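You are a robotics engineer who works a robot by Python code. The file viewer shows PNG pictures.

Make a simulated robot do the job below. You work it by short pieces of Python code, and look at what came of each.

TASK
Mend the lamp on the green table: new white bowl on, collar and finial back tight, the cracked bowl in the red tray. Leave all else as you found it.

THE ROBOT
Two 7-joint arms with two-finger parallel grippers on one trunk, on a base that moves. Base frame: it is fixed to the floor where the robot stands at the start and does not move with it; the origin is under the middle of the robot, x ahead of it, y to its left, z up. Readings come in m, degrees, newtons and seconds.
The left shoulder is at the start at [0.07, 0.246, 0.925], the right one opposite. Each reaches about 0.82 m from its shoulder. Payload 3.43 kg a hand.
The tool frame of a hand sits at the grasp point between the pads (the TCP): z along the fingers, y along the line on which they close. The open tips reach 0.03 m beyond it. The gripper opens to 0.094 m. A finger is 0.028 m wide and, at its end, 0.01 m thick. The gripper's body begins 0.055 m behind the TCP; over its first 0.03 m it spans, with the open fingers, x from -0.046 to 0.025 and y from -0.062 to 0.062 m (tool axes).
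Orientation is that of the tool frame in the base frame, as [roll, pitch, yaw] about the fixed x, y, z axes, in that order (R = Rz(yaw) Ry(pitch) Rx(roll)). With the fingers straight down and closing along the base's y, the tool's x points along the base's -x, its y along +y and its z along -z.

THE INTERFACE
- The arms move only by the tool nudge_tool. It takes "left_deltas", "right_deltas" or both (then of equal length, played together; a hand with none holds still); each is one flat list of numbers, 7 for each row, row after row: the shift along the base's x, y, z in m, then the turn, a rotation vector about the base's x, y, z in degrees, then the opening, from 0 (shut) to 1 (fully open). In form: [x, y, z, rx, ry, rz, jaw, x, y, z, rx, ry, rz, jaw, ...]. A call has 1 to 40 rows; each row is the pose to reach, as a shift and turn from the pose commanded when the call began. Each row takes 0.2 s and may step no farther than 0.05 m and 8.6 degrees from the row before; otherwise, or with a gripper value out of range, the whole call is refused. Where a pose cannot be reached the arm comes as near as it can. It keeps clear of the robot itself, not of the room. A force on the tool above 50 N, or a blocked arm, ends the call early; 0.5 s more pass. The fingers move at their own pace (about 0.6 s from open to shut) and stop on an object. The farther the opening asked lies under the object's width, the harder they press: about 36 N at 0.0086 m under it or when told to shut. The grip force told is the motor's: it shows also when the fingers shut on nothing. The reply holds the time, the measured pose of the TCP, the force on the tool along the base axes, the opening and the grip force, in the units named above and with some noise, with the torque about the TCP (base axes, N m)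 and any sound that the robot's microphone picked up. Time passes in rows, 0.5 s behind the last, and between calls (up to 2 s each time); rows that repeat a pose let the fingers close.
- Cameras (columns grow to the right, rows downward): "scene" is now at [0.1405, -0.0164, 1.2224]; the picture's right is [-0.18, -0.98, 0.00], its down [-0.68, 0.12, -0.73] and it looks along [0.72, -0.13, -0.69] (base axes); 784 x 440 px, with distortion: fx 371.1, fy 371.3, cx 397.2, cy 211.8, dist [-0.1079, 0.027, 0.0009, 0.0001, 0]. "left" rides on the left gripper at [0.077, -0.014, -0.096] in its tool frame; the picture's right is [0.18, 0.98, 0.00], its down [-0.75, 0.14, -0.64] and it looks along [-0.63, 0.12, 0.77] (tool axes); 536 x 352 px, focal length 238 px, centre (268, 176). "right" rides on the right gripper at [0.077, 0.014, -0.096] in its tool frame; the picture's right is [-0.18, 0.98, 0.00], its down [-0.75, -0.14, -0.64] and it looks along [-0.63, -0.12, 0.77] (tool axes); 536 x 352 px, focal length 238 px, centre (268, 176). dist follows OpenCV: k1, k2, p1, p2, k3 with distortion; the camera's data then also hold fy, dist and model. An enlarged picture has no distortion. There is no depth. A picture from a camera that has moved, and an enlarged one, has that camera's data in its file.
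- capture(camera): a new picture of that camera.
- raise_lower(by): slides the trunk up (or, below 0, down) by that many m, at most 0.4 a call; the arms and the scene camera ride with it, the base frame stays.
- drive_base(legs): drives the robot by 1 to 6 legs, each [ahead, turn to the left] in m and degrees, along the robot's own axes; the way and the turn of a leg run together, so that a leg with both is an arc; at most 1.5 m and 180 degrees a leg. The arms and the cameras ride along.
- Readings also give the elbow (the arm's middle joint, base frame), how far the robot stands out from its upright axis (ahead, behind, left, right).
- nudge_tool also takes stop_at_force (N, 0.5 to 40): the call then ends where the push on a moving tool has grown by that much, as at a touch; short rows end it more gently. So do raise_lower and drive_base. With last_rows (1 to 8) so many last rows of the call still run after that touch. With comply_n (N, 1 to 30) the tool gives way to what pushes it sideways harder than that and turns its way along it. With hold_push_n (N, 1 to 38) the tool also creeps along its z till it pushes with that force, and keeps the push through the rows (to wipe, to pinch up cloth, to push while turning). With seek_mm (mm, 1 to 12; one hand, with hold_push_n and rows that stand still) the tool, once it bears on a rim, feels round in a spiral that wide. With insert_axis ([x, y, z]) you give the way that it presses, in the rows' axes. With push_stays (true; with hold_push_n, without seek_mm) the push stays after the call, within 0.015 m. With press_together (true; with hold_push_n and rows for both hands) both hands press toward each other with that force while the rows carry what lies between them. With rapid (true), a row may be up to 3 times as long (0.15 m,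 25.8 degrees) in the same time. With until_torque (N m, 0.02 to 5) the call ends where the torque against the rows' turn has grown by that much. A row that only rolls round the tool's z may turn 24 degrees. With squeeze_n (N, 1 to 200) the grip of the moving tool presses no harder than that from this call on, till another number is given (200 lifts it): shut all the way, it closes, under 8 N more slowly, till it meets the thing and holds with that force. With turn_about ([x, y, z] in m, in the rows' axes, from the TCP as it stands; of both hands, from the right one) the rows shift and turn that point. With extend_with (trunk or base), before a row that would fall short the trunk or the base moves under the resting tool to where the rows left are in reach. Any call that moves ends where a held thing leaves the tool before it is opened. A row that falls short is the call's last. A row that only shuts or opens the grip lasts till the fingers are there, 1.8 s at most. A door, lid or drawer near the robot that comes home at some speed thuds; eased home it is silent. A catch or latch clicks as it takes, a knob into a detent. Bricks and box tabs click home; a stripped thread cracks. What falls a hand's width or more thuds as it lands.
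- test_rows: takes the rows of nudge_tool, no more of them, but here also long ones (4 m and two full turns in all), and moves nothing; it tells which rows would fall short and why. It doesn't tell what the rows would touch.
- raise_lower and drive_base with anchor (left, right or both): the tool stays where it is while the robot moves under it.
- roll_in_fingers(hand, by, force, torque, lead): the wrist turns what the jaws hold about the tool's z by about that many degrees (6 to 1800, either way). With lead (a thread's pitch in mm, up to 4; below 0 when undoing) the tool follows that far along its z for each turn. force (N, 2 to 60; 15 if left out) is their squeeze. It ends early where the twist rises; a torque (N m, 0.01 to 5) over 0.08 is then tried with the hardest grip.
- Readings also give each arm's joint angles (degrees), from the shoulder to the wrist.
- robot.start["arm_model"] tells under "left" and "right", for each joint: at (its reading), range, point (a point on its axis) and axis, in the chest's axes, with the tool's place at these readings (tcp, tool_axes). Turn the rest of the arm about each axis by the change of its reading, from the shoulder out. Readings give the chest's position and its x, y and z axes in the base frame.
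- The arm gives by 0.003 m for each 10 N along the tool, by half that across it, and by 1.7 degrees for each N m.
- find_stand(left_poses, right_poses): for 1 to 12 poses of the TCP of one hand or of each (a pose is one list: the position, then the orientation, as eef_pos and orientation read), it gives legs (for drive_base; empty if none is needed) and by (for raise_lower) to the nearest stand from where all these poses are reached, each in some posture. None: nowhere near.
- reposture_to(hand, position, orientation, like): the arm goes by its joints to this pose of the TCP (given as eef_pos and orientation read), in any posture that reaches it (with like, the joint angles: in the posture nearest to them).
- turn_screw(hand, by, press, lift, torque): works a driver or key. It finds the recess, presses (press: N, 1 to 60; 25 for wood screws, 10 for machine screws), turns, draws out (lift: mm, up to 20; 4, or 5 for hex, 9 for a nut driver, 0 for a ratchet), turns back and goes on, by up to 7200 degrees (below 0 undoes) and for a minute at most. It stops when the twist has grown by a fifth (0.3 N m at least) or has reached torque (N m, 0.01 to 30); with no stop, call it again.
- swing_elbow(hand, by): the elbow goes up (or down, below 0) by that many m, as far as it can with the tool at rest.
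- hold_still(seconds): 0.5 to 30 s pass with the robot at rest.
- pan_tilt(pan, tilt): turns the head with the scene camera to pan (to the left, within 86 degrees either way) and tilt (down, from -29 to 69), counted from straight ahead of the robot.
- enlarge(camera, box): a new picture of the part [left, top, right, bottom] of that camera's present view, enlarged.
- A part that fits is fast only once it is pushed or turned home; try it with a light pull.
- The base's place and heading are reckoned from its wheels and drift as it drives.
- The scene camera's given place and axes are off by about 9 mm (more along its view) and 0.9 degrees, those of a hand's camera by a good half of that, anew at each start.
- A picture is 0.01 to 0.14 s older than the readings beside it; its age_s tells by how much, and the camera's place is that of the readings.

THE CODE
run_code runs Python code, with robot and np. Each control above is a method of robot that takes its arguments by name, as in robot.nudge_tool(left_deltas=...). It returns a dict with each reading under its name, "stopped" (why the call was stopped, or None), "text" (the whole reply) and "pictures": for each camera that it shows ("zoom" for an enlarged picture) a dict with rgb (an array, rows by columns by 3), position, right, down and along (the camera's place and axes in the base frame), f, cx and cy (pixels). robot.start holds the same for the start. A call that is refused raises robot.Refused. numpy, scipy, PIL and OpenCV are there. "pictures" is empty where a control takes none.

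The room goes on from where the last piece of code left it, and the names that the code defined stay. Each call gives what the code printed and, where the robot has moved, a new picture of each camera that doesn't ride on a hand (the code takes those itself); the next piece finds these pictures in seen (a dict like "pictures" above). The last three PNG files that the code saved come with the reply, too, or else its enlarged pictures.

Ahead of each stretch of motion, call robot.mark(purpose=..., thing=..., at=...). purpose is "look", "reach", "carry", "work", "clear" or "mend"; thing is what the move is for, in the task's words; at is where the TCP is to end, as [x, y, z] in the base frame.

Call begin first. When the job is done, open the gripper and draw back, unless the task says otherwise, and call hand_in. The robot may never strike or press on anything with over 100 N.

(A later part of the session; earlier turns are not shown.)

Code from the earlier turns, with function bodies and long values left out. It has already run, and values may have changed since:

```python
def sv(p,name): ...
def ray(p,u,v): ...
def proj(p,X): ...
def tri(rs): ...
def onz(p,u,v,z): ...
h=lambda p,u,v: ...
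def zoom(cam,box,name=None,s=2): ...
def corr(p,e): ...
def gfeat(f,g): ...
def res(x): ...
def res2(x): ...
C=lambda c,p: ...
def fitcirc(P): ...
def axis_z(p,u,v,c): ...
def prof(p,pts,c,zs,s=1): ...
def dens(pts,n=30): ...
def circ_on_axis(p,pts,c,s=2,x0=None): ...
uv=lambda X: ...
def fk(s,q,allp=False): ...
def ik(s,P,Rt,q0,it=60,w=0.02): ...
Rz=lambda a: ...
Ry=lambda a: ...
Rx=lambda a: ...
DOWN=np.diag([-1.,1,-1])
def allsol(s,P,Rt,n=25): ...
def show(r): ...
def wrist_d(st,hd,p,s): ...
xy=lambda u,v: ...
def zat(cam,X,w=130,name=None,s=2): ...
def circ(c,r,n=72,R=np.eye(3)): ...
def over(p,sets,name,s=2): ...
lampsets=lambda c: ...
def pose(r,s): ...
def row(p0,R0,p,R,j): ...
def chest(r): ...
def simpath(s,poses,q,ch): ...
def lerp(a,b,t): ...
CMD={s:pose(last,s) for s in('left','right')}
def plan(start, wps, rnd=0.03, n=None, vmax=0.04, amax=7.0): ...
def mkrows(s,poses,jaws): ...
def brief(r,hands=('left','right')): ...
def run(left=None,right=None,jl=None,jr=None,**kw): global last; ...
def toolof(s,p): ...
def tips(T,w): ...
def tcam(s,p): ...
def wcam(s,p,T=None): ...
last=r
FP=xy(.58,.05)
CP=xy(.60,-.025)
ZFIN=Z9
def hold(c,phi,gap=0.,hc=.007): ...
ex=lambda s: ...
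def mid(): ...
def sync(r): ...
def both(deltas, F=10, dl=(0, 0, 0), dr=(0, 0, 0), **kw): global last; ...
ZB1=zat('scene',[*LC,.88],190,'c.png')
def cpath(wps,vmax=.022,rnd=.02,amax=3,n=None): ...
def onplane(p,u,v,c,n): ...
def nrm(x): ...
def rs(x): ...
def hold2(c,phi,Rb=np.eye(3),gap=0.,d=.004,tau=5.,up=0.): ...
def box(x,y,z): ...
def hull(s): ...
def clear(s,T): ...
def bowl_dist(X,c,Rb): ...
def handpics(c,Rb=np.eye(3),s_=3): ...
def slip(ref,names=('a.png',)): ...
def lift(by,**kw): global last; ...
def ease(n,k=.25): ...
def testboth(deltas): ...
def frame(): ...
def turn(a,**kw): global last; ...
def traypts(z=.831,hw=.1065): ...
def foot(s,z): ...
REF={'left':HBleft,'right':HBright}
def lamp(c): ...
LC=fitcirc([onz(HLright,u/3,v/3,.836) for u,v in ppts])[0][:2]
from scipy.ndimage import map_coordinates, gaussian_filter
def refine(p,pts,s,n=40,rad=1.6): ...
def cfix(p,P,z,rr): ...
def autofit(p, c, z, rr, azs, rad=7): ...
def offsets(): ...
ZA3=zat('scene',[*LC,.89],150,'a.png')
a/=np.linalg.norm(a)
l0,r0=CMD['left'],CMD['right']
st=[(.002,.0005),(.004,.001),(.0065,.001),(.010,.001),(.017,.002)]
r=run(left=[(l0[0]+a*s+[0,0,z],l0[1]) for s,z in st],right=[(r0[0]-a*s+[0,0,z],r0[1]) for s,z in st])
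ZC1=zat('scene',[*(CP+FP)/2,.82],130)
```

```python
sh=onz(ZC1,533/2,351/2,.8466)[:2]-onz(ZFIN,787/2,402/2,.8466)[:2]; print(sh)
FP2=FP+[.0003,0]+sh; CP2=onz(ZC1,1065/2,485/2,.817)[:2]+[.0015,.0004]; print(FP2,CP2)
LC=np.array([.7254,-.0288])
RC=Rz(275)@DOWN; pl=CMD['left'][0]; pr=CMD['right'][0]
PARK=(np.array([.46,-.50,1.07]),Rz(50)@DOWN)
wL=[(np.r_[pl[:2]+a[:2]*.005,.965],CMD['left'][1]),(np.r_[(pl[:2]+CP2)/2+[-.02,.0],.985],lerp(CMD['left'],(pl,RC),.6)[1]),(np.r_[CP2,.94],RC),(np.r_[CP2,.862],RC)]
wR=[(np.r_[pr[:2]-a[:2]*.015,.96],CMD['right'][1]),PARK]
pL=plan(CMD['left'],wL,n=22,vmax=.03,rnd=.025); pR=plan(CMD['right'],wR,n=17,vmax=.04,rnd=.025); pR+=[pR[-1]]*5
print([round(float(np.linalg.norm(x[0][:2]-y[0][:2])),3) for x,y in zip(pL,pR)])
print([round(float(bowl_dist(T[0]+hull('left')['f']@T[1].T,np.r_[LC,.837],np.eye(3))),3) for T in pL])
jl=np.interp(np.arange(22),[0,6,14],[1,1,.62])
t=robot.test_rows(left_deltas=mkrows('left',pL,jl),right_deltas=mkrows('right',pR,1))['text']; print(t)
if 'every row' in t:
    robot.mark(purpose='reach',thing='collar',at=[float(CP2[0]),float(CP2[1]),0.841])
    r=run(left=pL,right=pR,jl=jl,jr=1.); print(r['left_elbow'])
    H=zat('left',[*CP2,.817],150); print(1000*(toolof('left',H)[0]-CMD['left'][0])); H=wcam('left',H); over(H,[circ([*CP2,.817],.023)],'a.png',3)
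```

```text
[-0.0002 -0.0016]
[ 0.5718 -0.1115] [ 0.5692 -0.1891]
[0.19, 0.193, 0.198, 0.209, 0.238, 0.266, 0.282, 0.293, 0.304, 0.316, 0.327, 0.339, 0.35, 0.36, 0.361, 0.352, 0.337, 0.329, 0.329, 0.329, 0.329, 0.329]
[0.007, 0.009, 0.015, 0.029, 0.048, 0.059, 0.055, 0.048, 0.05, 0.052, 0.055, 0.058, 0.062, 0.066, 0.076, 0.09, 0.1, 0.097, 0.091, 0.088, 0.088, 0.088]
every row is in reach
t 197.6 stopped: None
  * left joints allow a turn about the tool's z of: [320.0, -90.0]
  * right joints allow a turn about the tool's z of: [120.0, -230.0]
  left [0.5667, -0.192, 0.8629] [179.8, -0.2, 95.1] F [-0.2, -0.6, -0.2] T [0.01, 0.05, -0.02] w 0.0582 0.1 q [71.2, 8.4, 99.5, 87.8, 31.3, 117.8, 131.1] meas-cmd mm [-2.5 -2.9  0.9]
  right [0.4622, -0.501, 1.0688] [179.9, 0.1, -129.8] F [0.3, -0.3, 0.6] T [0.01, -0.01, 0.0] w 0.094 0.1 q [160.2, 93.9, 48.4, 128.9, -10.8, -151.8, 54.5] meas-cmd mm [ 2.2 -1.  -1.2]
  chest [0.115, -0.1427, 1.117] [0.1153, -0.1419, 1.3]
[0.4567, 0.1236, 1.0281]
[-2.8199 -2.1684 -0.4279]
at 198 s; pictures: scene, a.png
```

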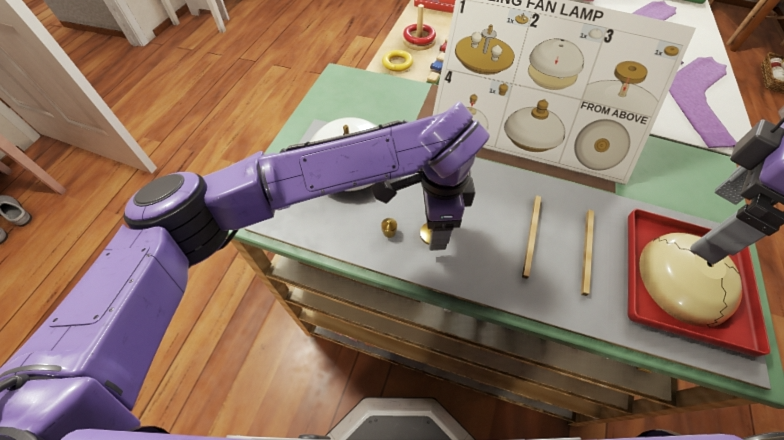

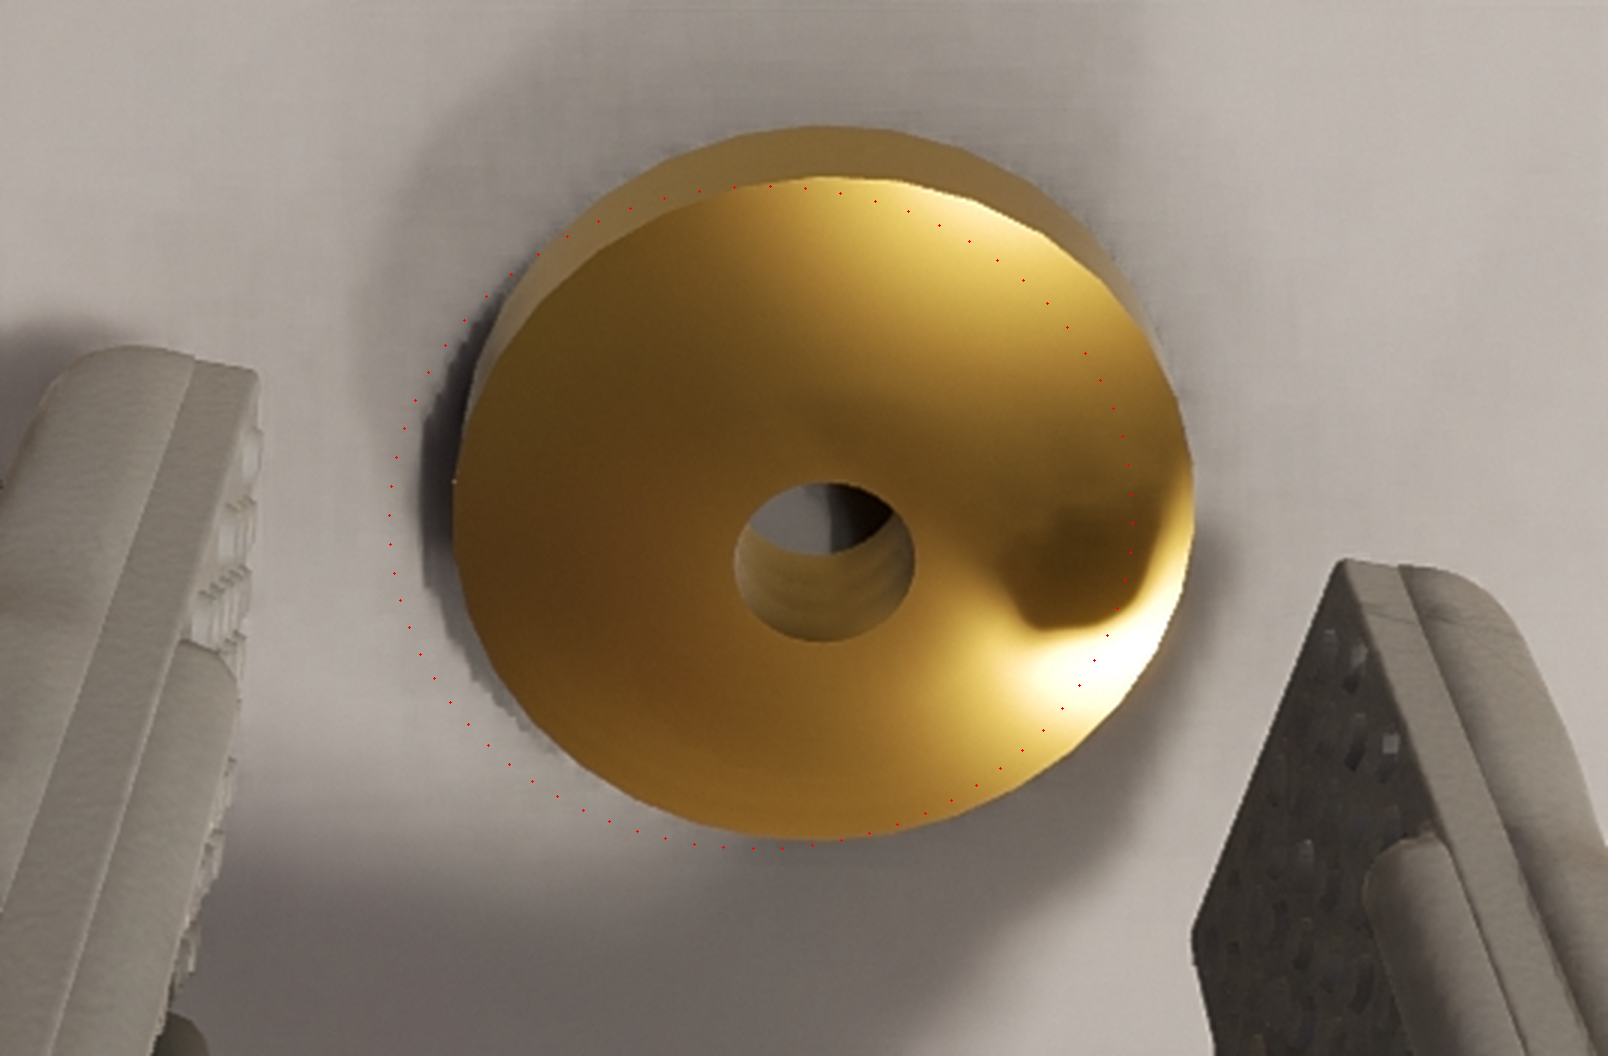

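```python
def syncL(r):
    p=C('left',robot.capture(camera='left')['pictures']['left']); CMD['left']=((toolof('left',p)[0]+np.array(r['left_eef_pos']))/2,CMD['left'][1])
syncL(last); H=wcam('left',H)
cc=fitcirc([onz(H,u/3,v/3,.817) for u,v in [(454,510),(480,390),(545,295),(660,213),(820,177),(970,200),(1090,275),(1170,385),(1194,510),(1160,650),(1070,750),(950,818),(820,840),(680,820),(560,750),(480,640)]]); print(cc,CMD['left'][0])
CP2=cc[0][:2].copy(); p0=CMD['left'][0].copy()
r=run(left=[(np.r_[p0[:2]+(CP2-p0[:2])*t,z],RC) for t,z in ((.5,.859),(.9,.854),(1,.849),(1,.844),(1,.8412))],stop_at_force=4)
H=wcam('left',zat('left',[*CP2,.817],150)); over(H,[circ([*CP2,.817],.023)],'a.png',3)
```

```text
(array([ 0.5702, -0.1902,  0.023 ]), np.float64(0.0002666431702892172)) [ 0.5665 -0.1917  0.8622]
t 199.3 stopped: None
  * left joints allow a turn about the tool's z of: [320.0, -100.0]
  left [0.5719, -0.1878, 0.8407] [179.8, -0.2, 95.1] F [0.2, 0.5, 0.2] T [0.02, 0.02, -0.02] w 0.0582 0.1 q [69.3, 8.3, 98.9, 85.8, 30.6, 115.2, 130.7] meas-cmd mm [ 1.7  2.4 -0.5]
  chest [0.1149, -0.1426, 1.117] [0.1153, -0.1419, 1.3]
at 199 s; pictures: scene, a.png
```

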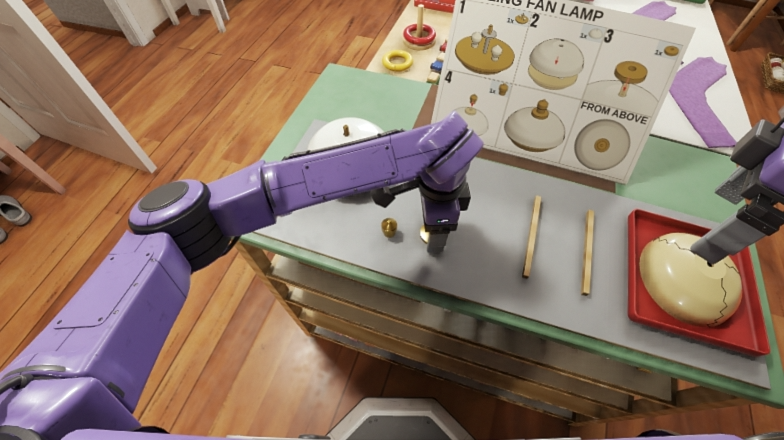

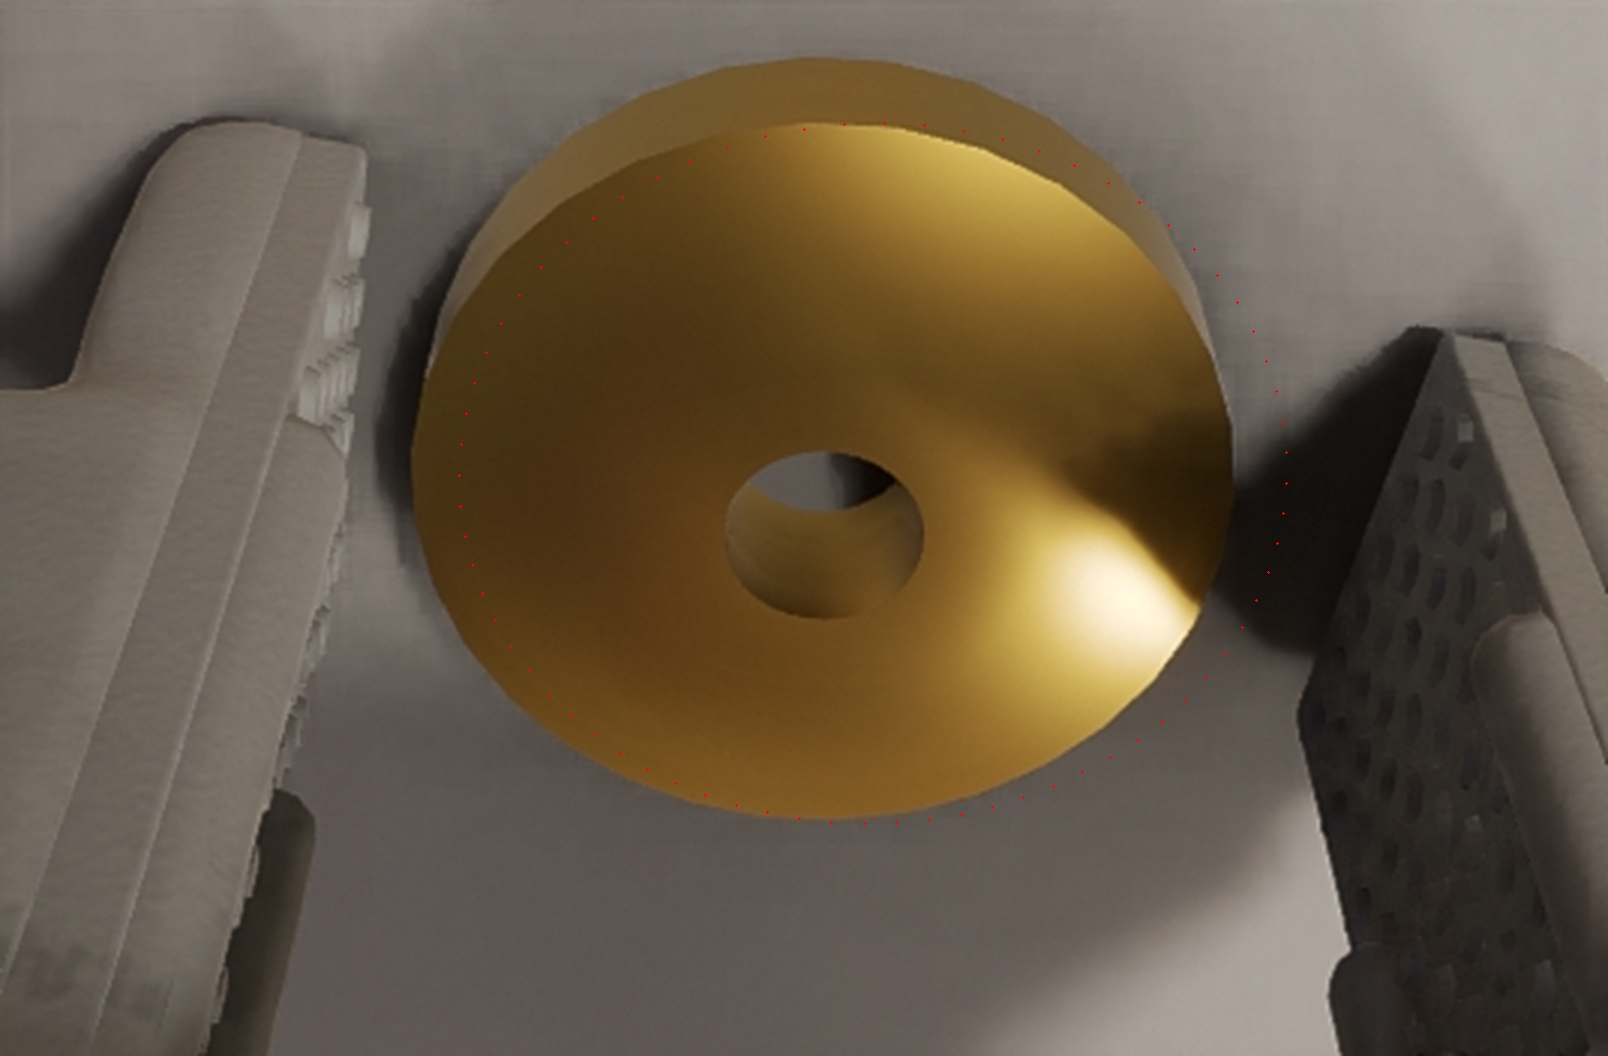

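```python
syncL(last); p0=CMD['left'][0]+[-.0015,0,0]
r=run(left=[(p0,RC)]*3,jl=[.55,.49,.435])
if .043<r['left_gripper_width']<.047:
    RI=Rz(318)@DOWN
    pL=plan(CMD['left'],[(np.r_[p0[:2],.94],RC),(np.r_[LC-[.02,.02],1.0],RI),(np.r_[LC,.99],RI),(np.r_[LC,.974],RI)],vmax=.03,rnd=.02)
    print(len(pL),robot.test_rows(left_deltas=mkrows('left',pL,.435))['text'])
    robot.mark(purpose='carry',thing='collar',at=[float(LC[0]),float(LC[1]),0.929])
    r=run(left=pL); syncL(r)
    H=wcam('left',zat('left',[*LC,.925],150)); over(H,[circ(CMD['left'][0]-[0,0,.024],.023),circ([*LC,.915],.004,20),circ([*LC,.8967],.026),circ([*LC,.8967],.0062,24)],'a.png',3)
    ZC2=zat('scene',[*LC,.92],125,'b.png')
```

```text
t 200.3 stopped: None
  * left joints allow a turn about the tool's z of: [320.0, -100.0]
  left [0.5711, -0.1888, 0.8423] [179.8, -0.2, 95.1] F [0.3, 0.5, -0.2] T [0.02, 0.01, 0.0] w 0.0448 17.1 q [69.2, 8.5, 98.8, 86.3, 30.5, 115.4, 130.9] meas-cmd mm [ 0.1 -0.8  1.9]
  chest [0.115, -0.1426, 1.117] [0.1153, -0.1419, 1.3]
16 every row is in reach
t 204.0 stopped: None
  * left joints allow a turn about the tool's z of: [320.0, -70.0]
  left [0.725, -0.0295, 0.975] [179.7, -0.3, 138.1] F [0.3, 0.5, -1.1] T [-0.02, 0.02, -0.02] w 0.0448 16.8 q [85.5, 17.2, 106.5, 62.7, 33.6, 127.1, 135.4] meas-cmd mm [-0.4 -0.7  1. ]
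  chest [0.115, -0.1426, 1.117] [0.1153, -0.1419, 1.3]
at 204 s; pictures: scene, a.png, b.png
```

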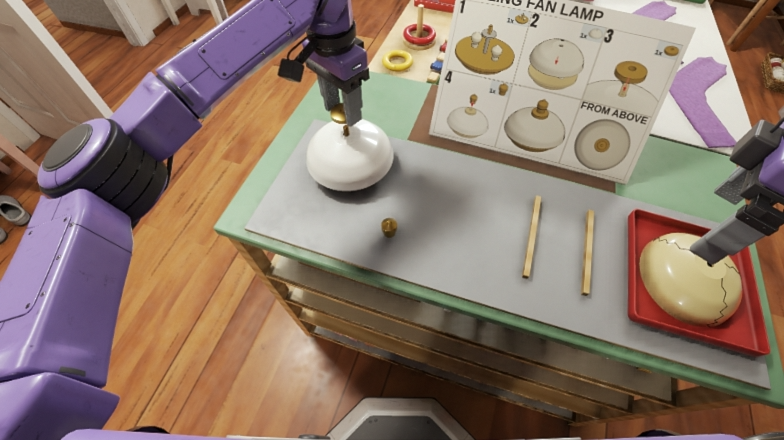

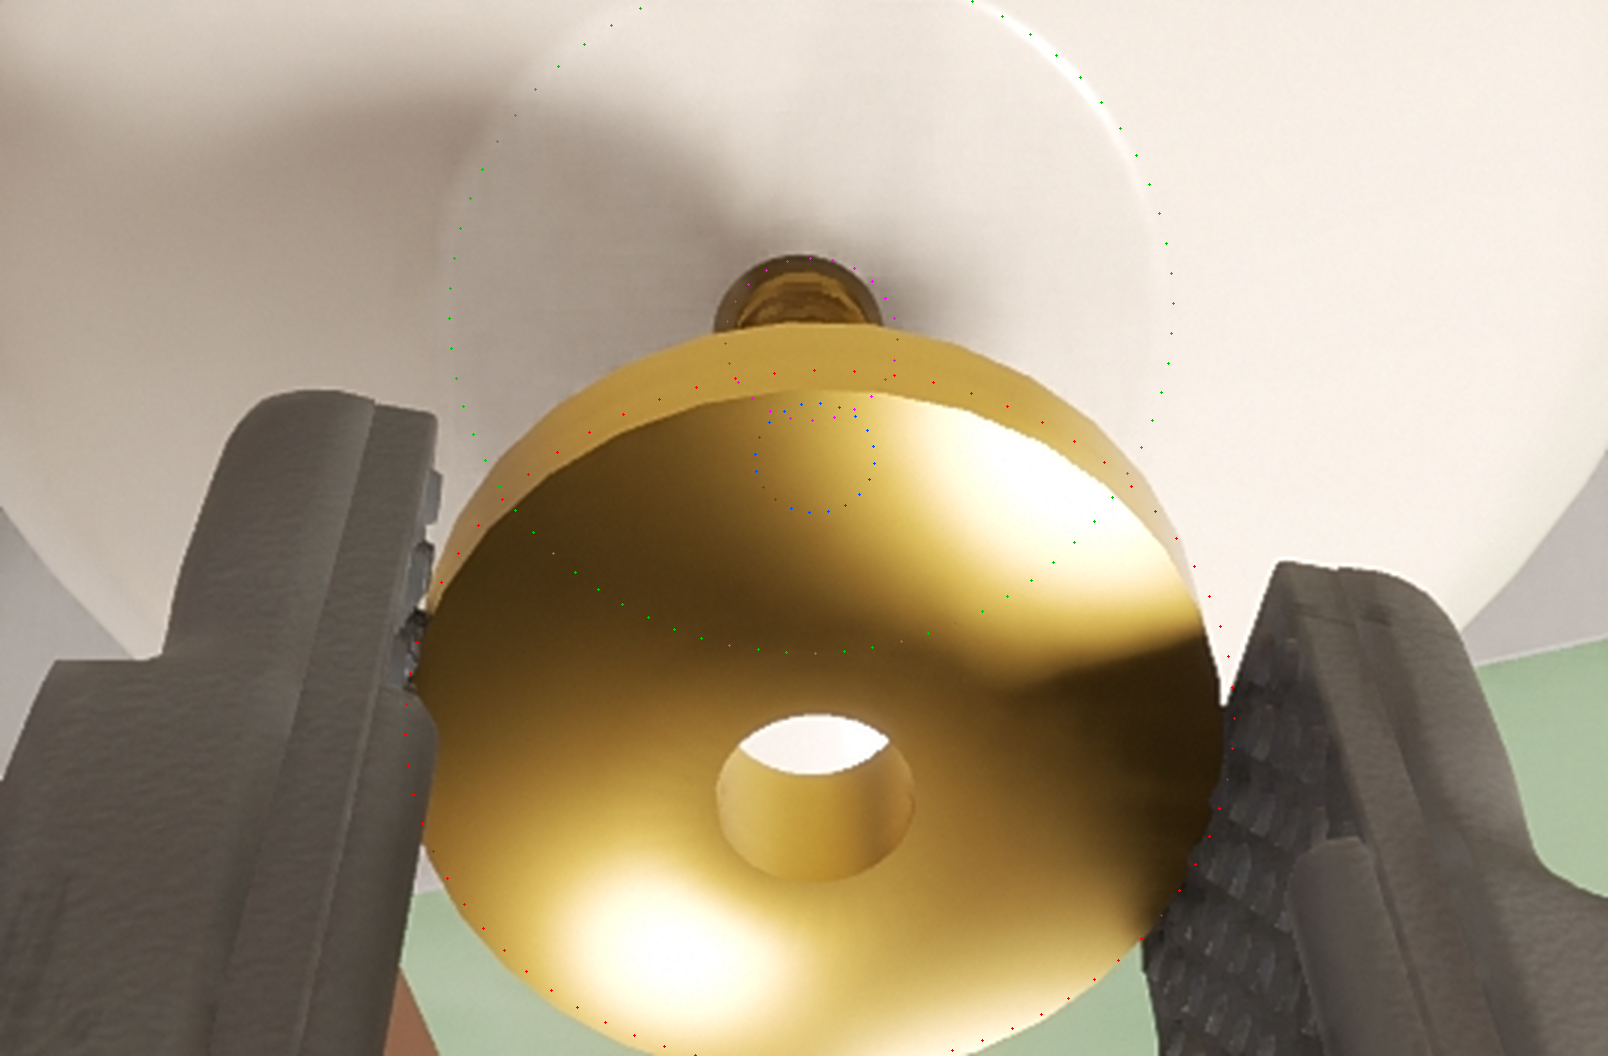

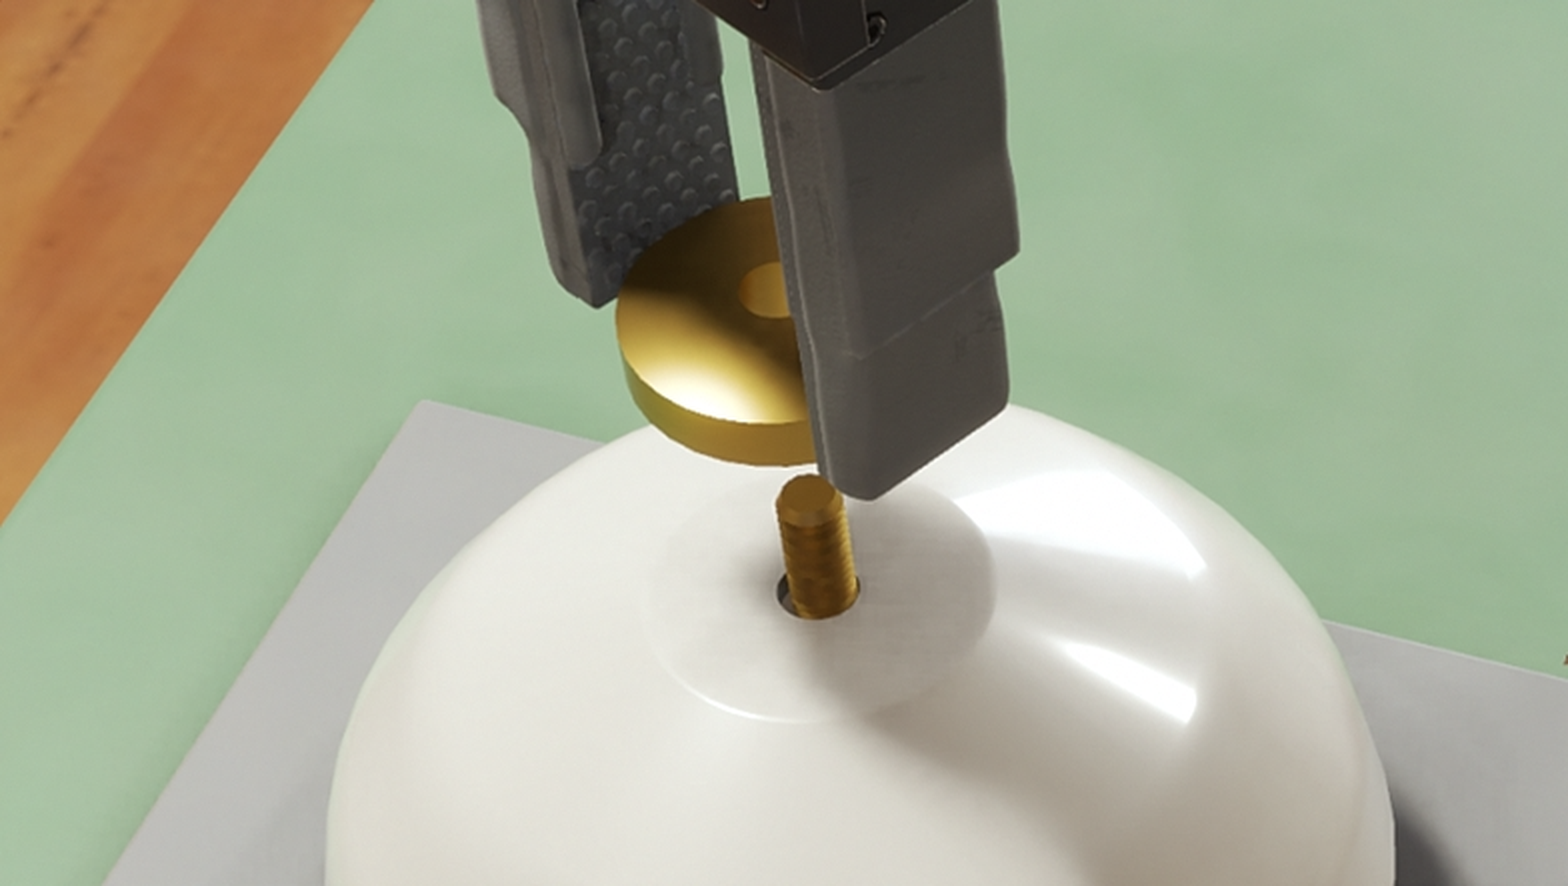

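```python
Hm=wcam('left',H,(CMD['left'][0],pose(last,'left')[1]))
cp=[(432,610),(490,520),(580,450),(700,403),(830,390),(965,410),(1075,460),(1165,545),(1210,640),(1222,740),(1190,870),(1140,940),(1050,1010),(950,1048),(650,1045),(540,990),(460,915),(425,850)]
zc=CMD['left'][0][2]-.0245
for dz in(-.001,0,.001): print('hand',fitcirc([onz(Hm,u/3,v/3,zc+dz) for u,v in cp]),'scene',fitcirc([onz(ZC2,u/2,v/2,zc+dz) for u,v in [(616,320),(630,267),(680,222),(760,197),(635,370),(690,408),(760,423),(805,421)]]))
print('bowl hole hand',fitcirc([onz(Hm,u/3,v/3,.8967) for u,v in [(714,330),(740,280),(798,254),(855,277),(883,322)]]),'scene',onz(ZC2,818/2,589/2,.8967),'stem scene',onz(ZC2,809/2,494/2,.915),'stem hand',onz(Hm,802/3,283/3,.8967))
print(CMD['left'][0],LC)
```

```text
hand (array([ 0.7265, -0.0299,  0.0231]), np.float64(0.0004794290810383947)) scene (array([ 0.7248, -0.0296,  0.0229]), np.float64(0.00023299328344448048))
hand (array([ 0.7259, -0.0296,  0.0229]), np.float64(0.00047545218648861395)) scene (array([ 0.7237, -0.0298,  0.0229]), np.float64(0.0002324570773254847))
hand (array([ 0.7254, -0.0293,  0.0227]), np.float64(0.00047147529195695065)) scene (array([ 0.7226, -0.0301,  0.0228]), np.float64(0.00023192087111230733))
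bowl hole hand (array([ 0.7247, -0.0288,  0.0061]), np.float64(0.00011735306411025329)) scene [ 0.7228 -0.0286  0.8967] stem scene [ 0.7237 -0.0294  0.915 ] stem hand [ 0.7213 -0.0266  0.8967]
[ 0.7253 -0.029   0.9748] [ 0.7254 -0.0288]
at 204 s; pictures: none, as the robot has not moved
```

```python
p0=CMD['left'][0].copy(); q=p0[:2]+[-.0001,.0003]
r=run(left=[(np.r_[q,z],RI) for z in (.970,.962,.954,.9495)])
H=wcam('left',zat('left',[*LC,.92],150),(CMD['left'][0],pose(last,'left')[1])); over(H,[circ([.7258,-.0293,.925],.023),circ([.7256,-.0296,.915],.004,20),circ([.7247,-.0288,.8967],.026)],'a.png',3)
ZC3=zat('scene',[*LC,.92],125); over(ZC3,[circ([.7237,-.0294,.925],.023),circ([.7237,-.0294,.917],.023),circ([.7228,-.0286,.8967],.026)],'b.png')
```

```text
t 205.2 stopped: None
  * left joints allow a turn about the tool's z of: [320.0, -70.0]
  left [0.7251, -0.0287, 0.9494] [179.7, -0.1, 138.1] F [0.0, 0.8, 0.3] T [0.01, -0.02, 0.0] w 0.0448 16.8 q [82.6, 17.5, 106.9, 63.5, 33.1, 124.4, 137.1] meas-cmd mm [-0.1  0.  -0.1]
  chest [0.115, -0.1425, 1.117] [0.1153, -0.1419, 1.3]
at 205 s; pictures: scene, a.png, b.png
```

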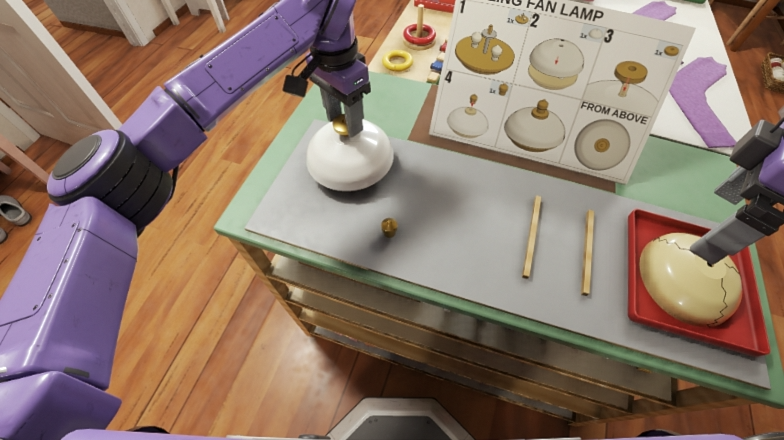

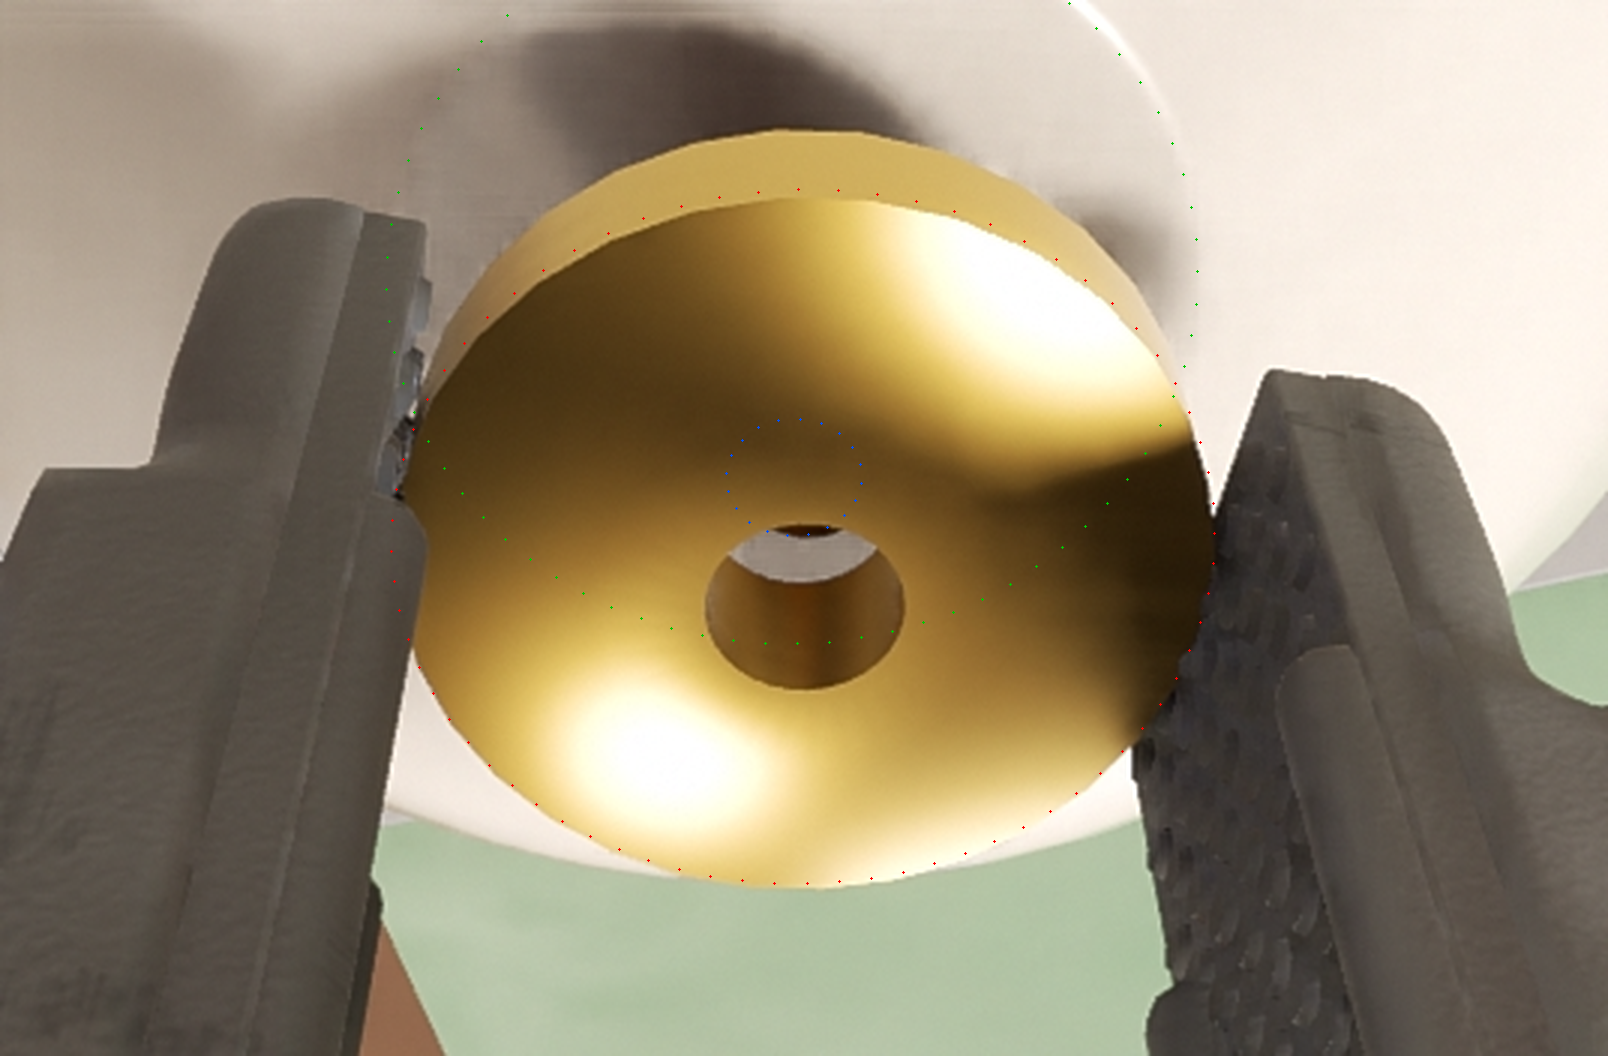

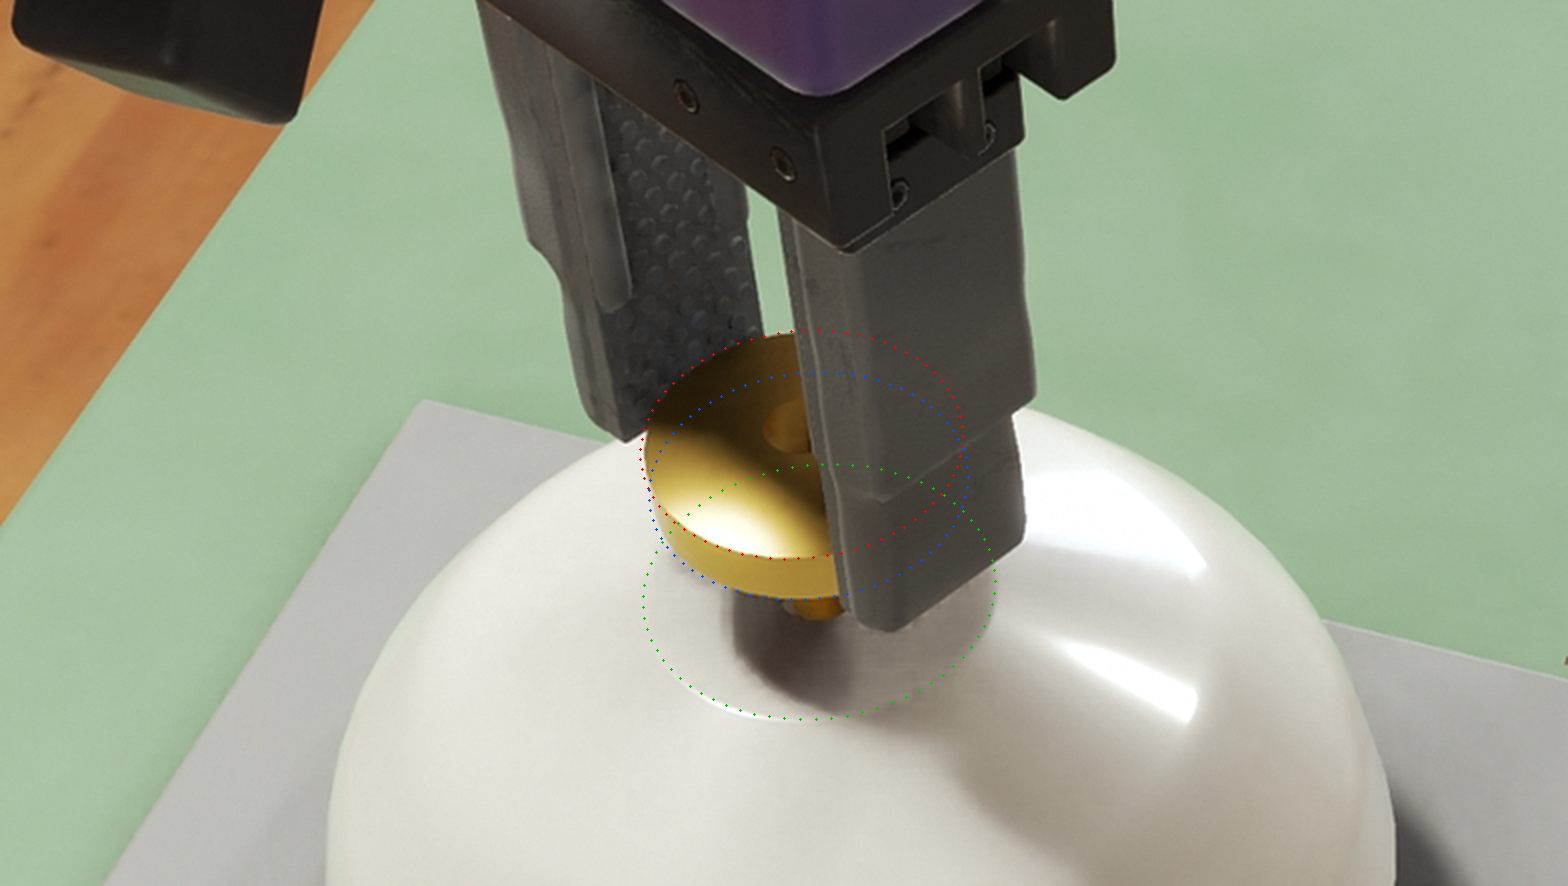

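```python
q=CMD['left'][0][:2]+[0,.0003]
r=run(left=[(np.r_[q,z],RI) for z in (.948,.9465,.945,.943,.940,.936,.933,.931,.9297,.9285,.9273,.926)],stop_at_force=3)
H=zat('left',[*LC,.91],150,'a.png',3); print(toolof('left',H)[0]); HCOL=H
ZC3=zat('scene',[*LC,.91],125); over(ZC3,[circ([.7237,-.0294,.905],.023)],'b.png')
```

```text
t 208.2 stopped: stopped in row 12 (left hand): the force on the tool changed by as much as was asked; the commanded pose now lies on the row's line, as far along as the tool got
  * left joints allow a turn about the tool's z of: [320.0, -70.0]
  * stopped in row 12 (left hand): the force on the tool changed by as much as was asked; the commanded pose now lies on the row's line, as far along as the tool got
  left [0.7254, -0.0301, 0.9303] [179.7, -0.2, 138.0] F [0.3, 0.6, 1.2] T [-0.02, -0.02, 0.0] w 0.0448 16.6 q [80.3, 17.5, 107.2, 63.5, 32.8, 122.1, 138.1] meas-cmd mm [0. 0. 0.]
  chest [0.1149, -0.1425, 1.1169] [0.1153, -0.1419, 1.3]
[ 0.7267 -0.0293  0.9312]
at 208 s; pictures: scene, a.png, b.png
```

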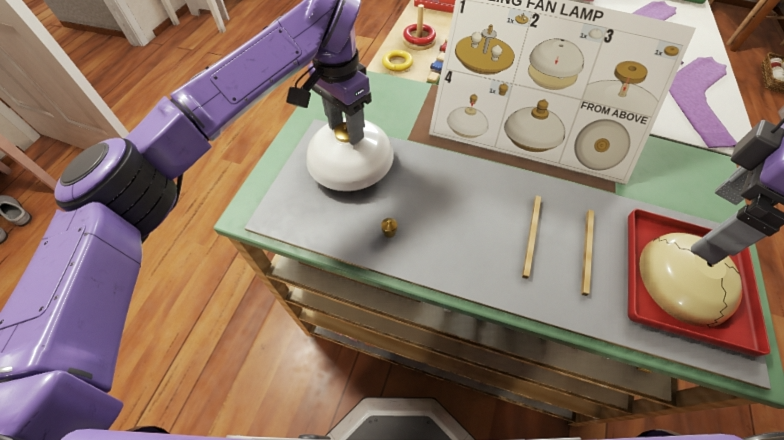

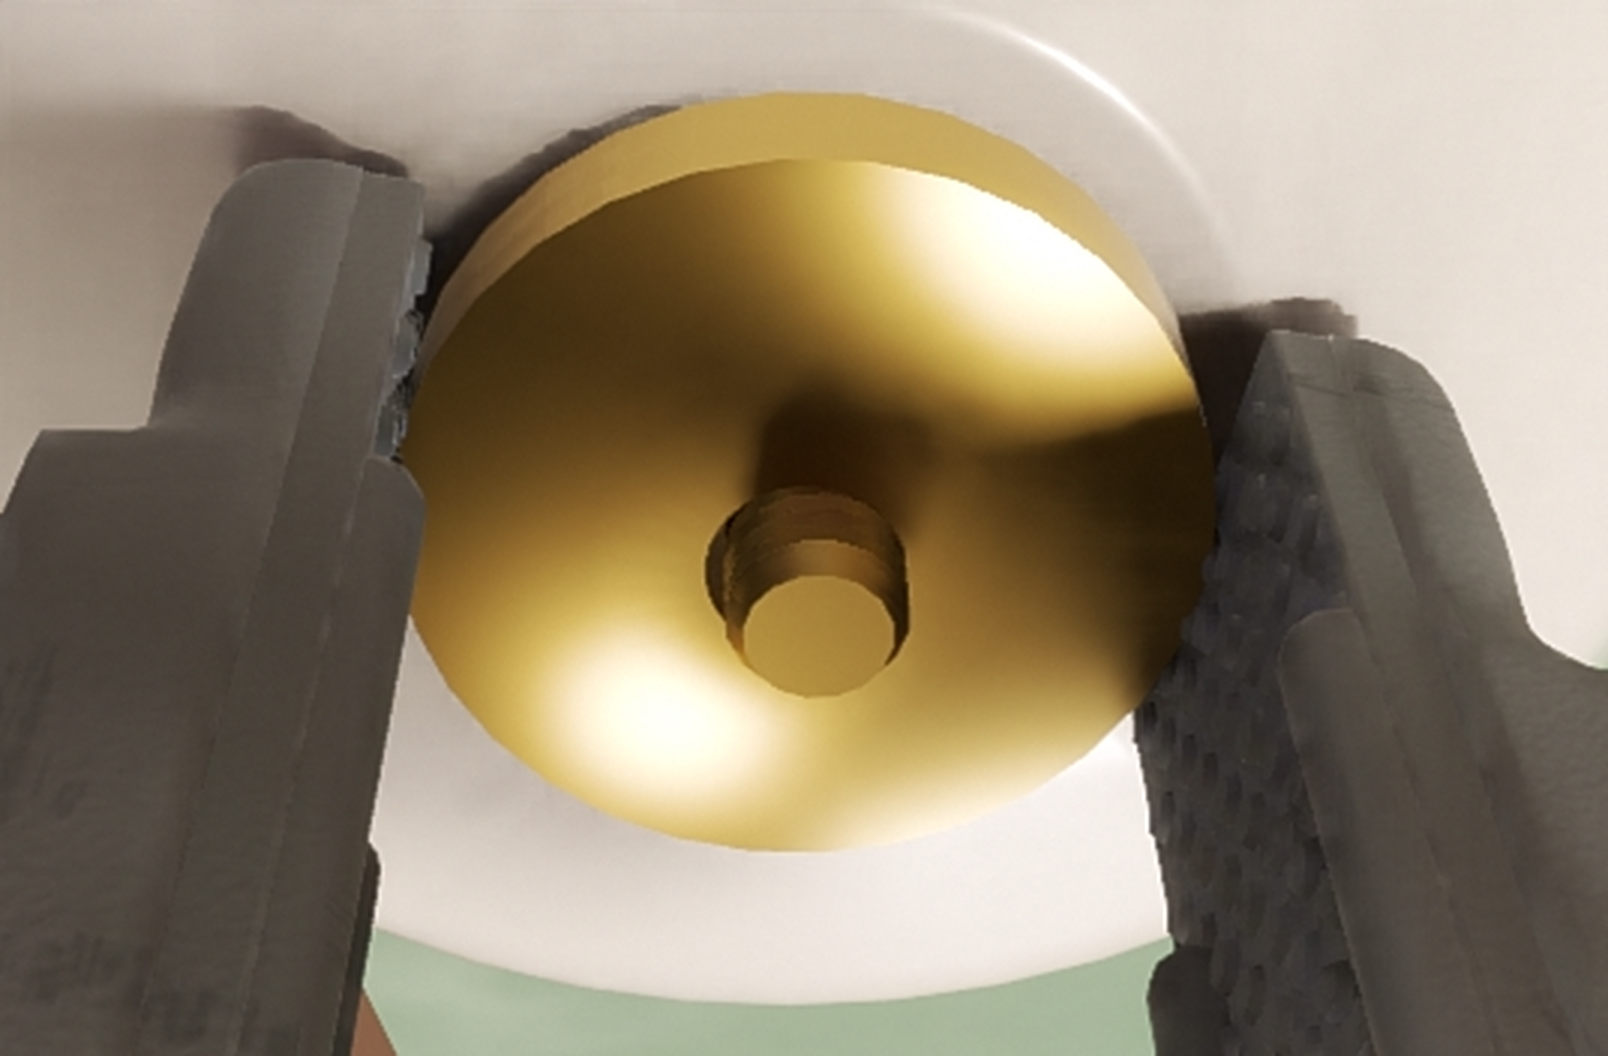

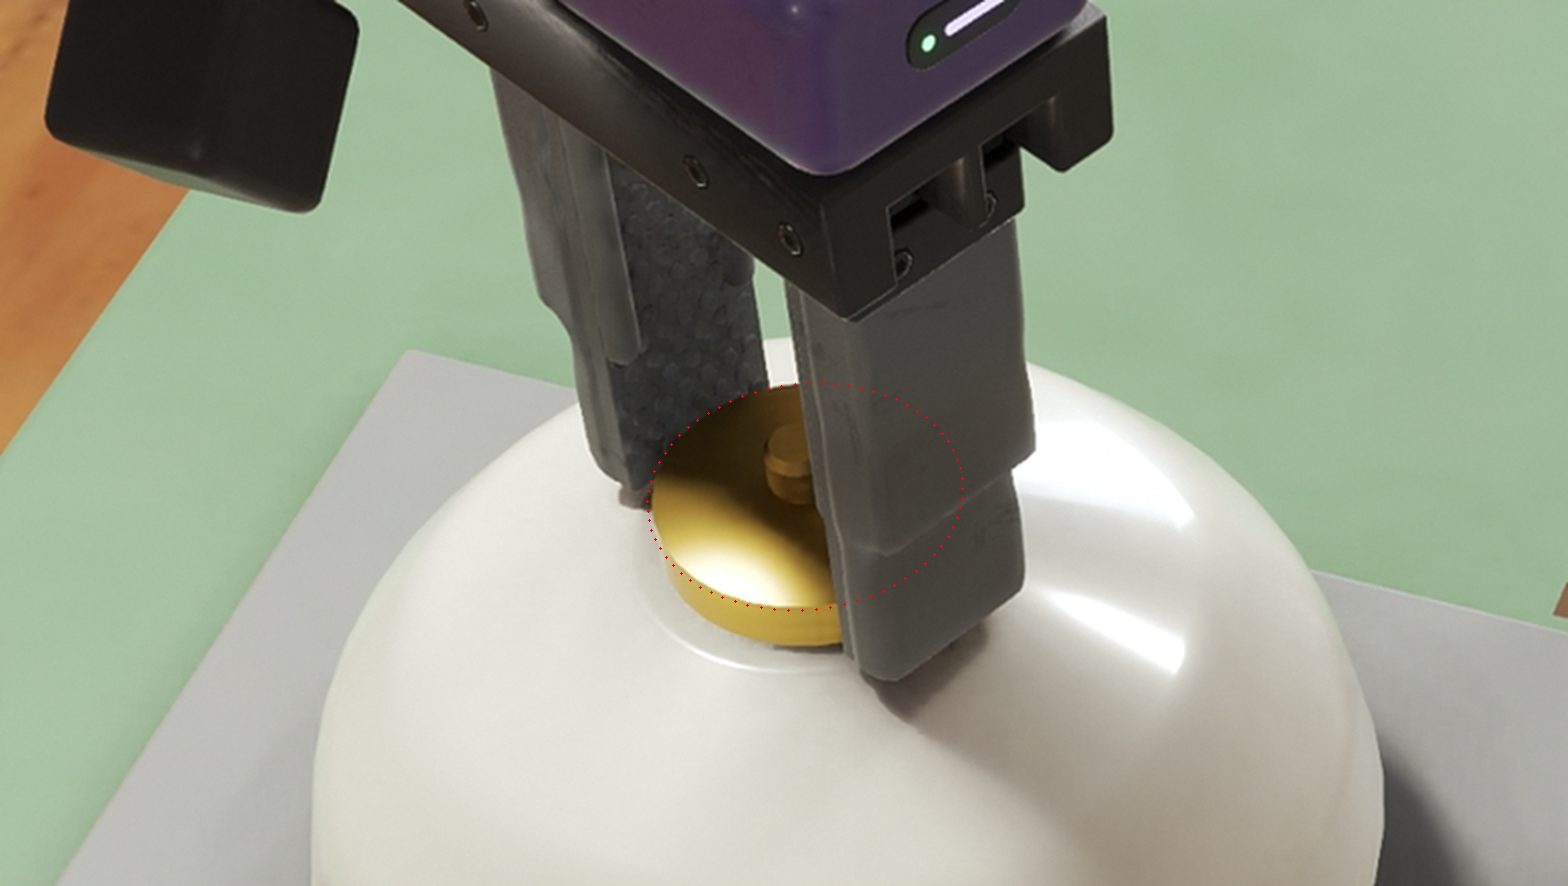

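```python
syncL(last); LC=np.array([.7260,-.0292])
robot.mark(purpose='clear',thing='collar',at=[float(LC[0]),float(LC[1]),0.97])
r=run(left=[CMD['left']]*2,jl=[.53,.6])
RS=Rz(295)@DOWN
pL=plan(CMD['left'],[(np.r_[LC,.98],RI),(np.r_[FP2,.965],RS),(np.r_[FP2,.872],RS)],vmax=.03,rnd=.02)
jl=np.interp(np.arange(len(pL)),[0,4,10],[.6,.6,.48])
print(len(pL),robot.test_rows(left_deltas=mkrows('left',pL,jl))['text'])
robot.mark(purpose='reach',thing='finial',at=[float(FP2[0]),float(FP2[1]),0.849])
r=run(left=pL,jl=jl); syncL(r)
finsets=lambda c,zb_:[circ([*c,zb_+.0376],.0028,16),circ([*c,zb_+.0272],.0138),circ([*c,zb_],.0108,40)]
H=wcam('left',zat('left',[*FP2,.835],150),(CMD['left'][0],pose(last,'left')[1])); over(H,finsets(FP2,.809),'a.png',3)
```

```text
t 209.2 stopped: None
  * left joints allow a turn about the tool's z of: [320.0, -70.0]
  left [0.725, -0.0298, 0.9309] [179.7, -0.2, 138.0] F [0.9, 0.2, 0.0] T [0.02, 0.01, -0.04] w 0.0561 0.0 q [80.3, 17.6, 107.1, 63.7, 32.8, 122.2, 138.3] meas-cmd mm [-1.  -0.1  0.1]
  chest [0.115, -0.1425, 1.117] [0.1153, -0.1419, 1.3]
15 every row is in reach
t 212.7 stopped: None
  * left joints allow a turn about the tool's z of: [330.0, -70.0]
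  left [0.572, -0.1107, 0.8715] [179.6, -0.3, 115.1] F [0.2, -1.1, 0.0] T [-0.02, 0.01, -0.02] w 0.045 0.0 q [69.8, 22.6, 102.7, 99.2, 30.7, 120.6, 146.0] meas-cmd mm [ 0.2  0.8 -0.5]
  chest [0.115, -0.1426, 1.117] [0.1153, -0.1419, 1.3]
at 213 s; pictures: scene, a.png
```

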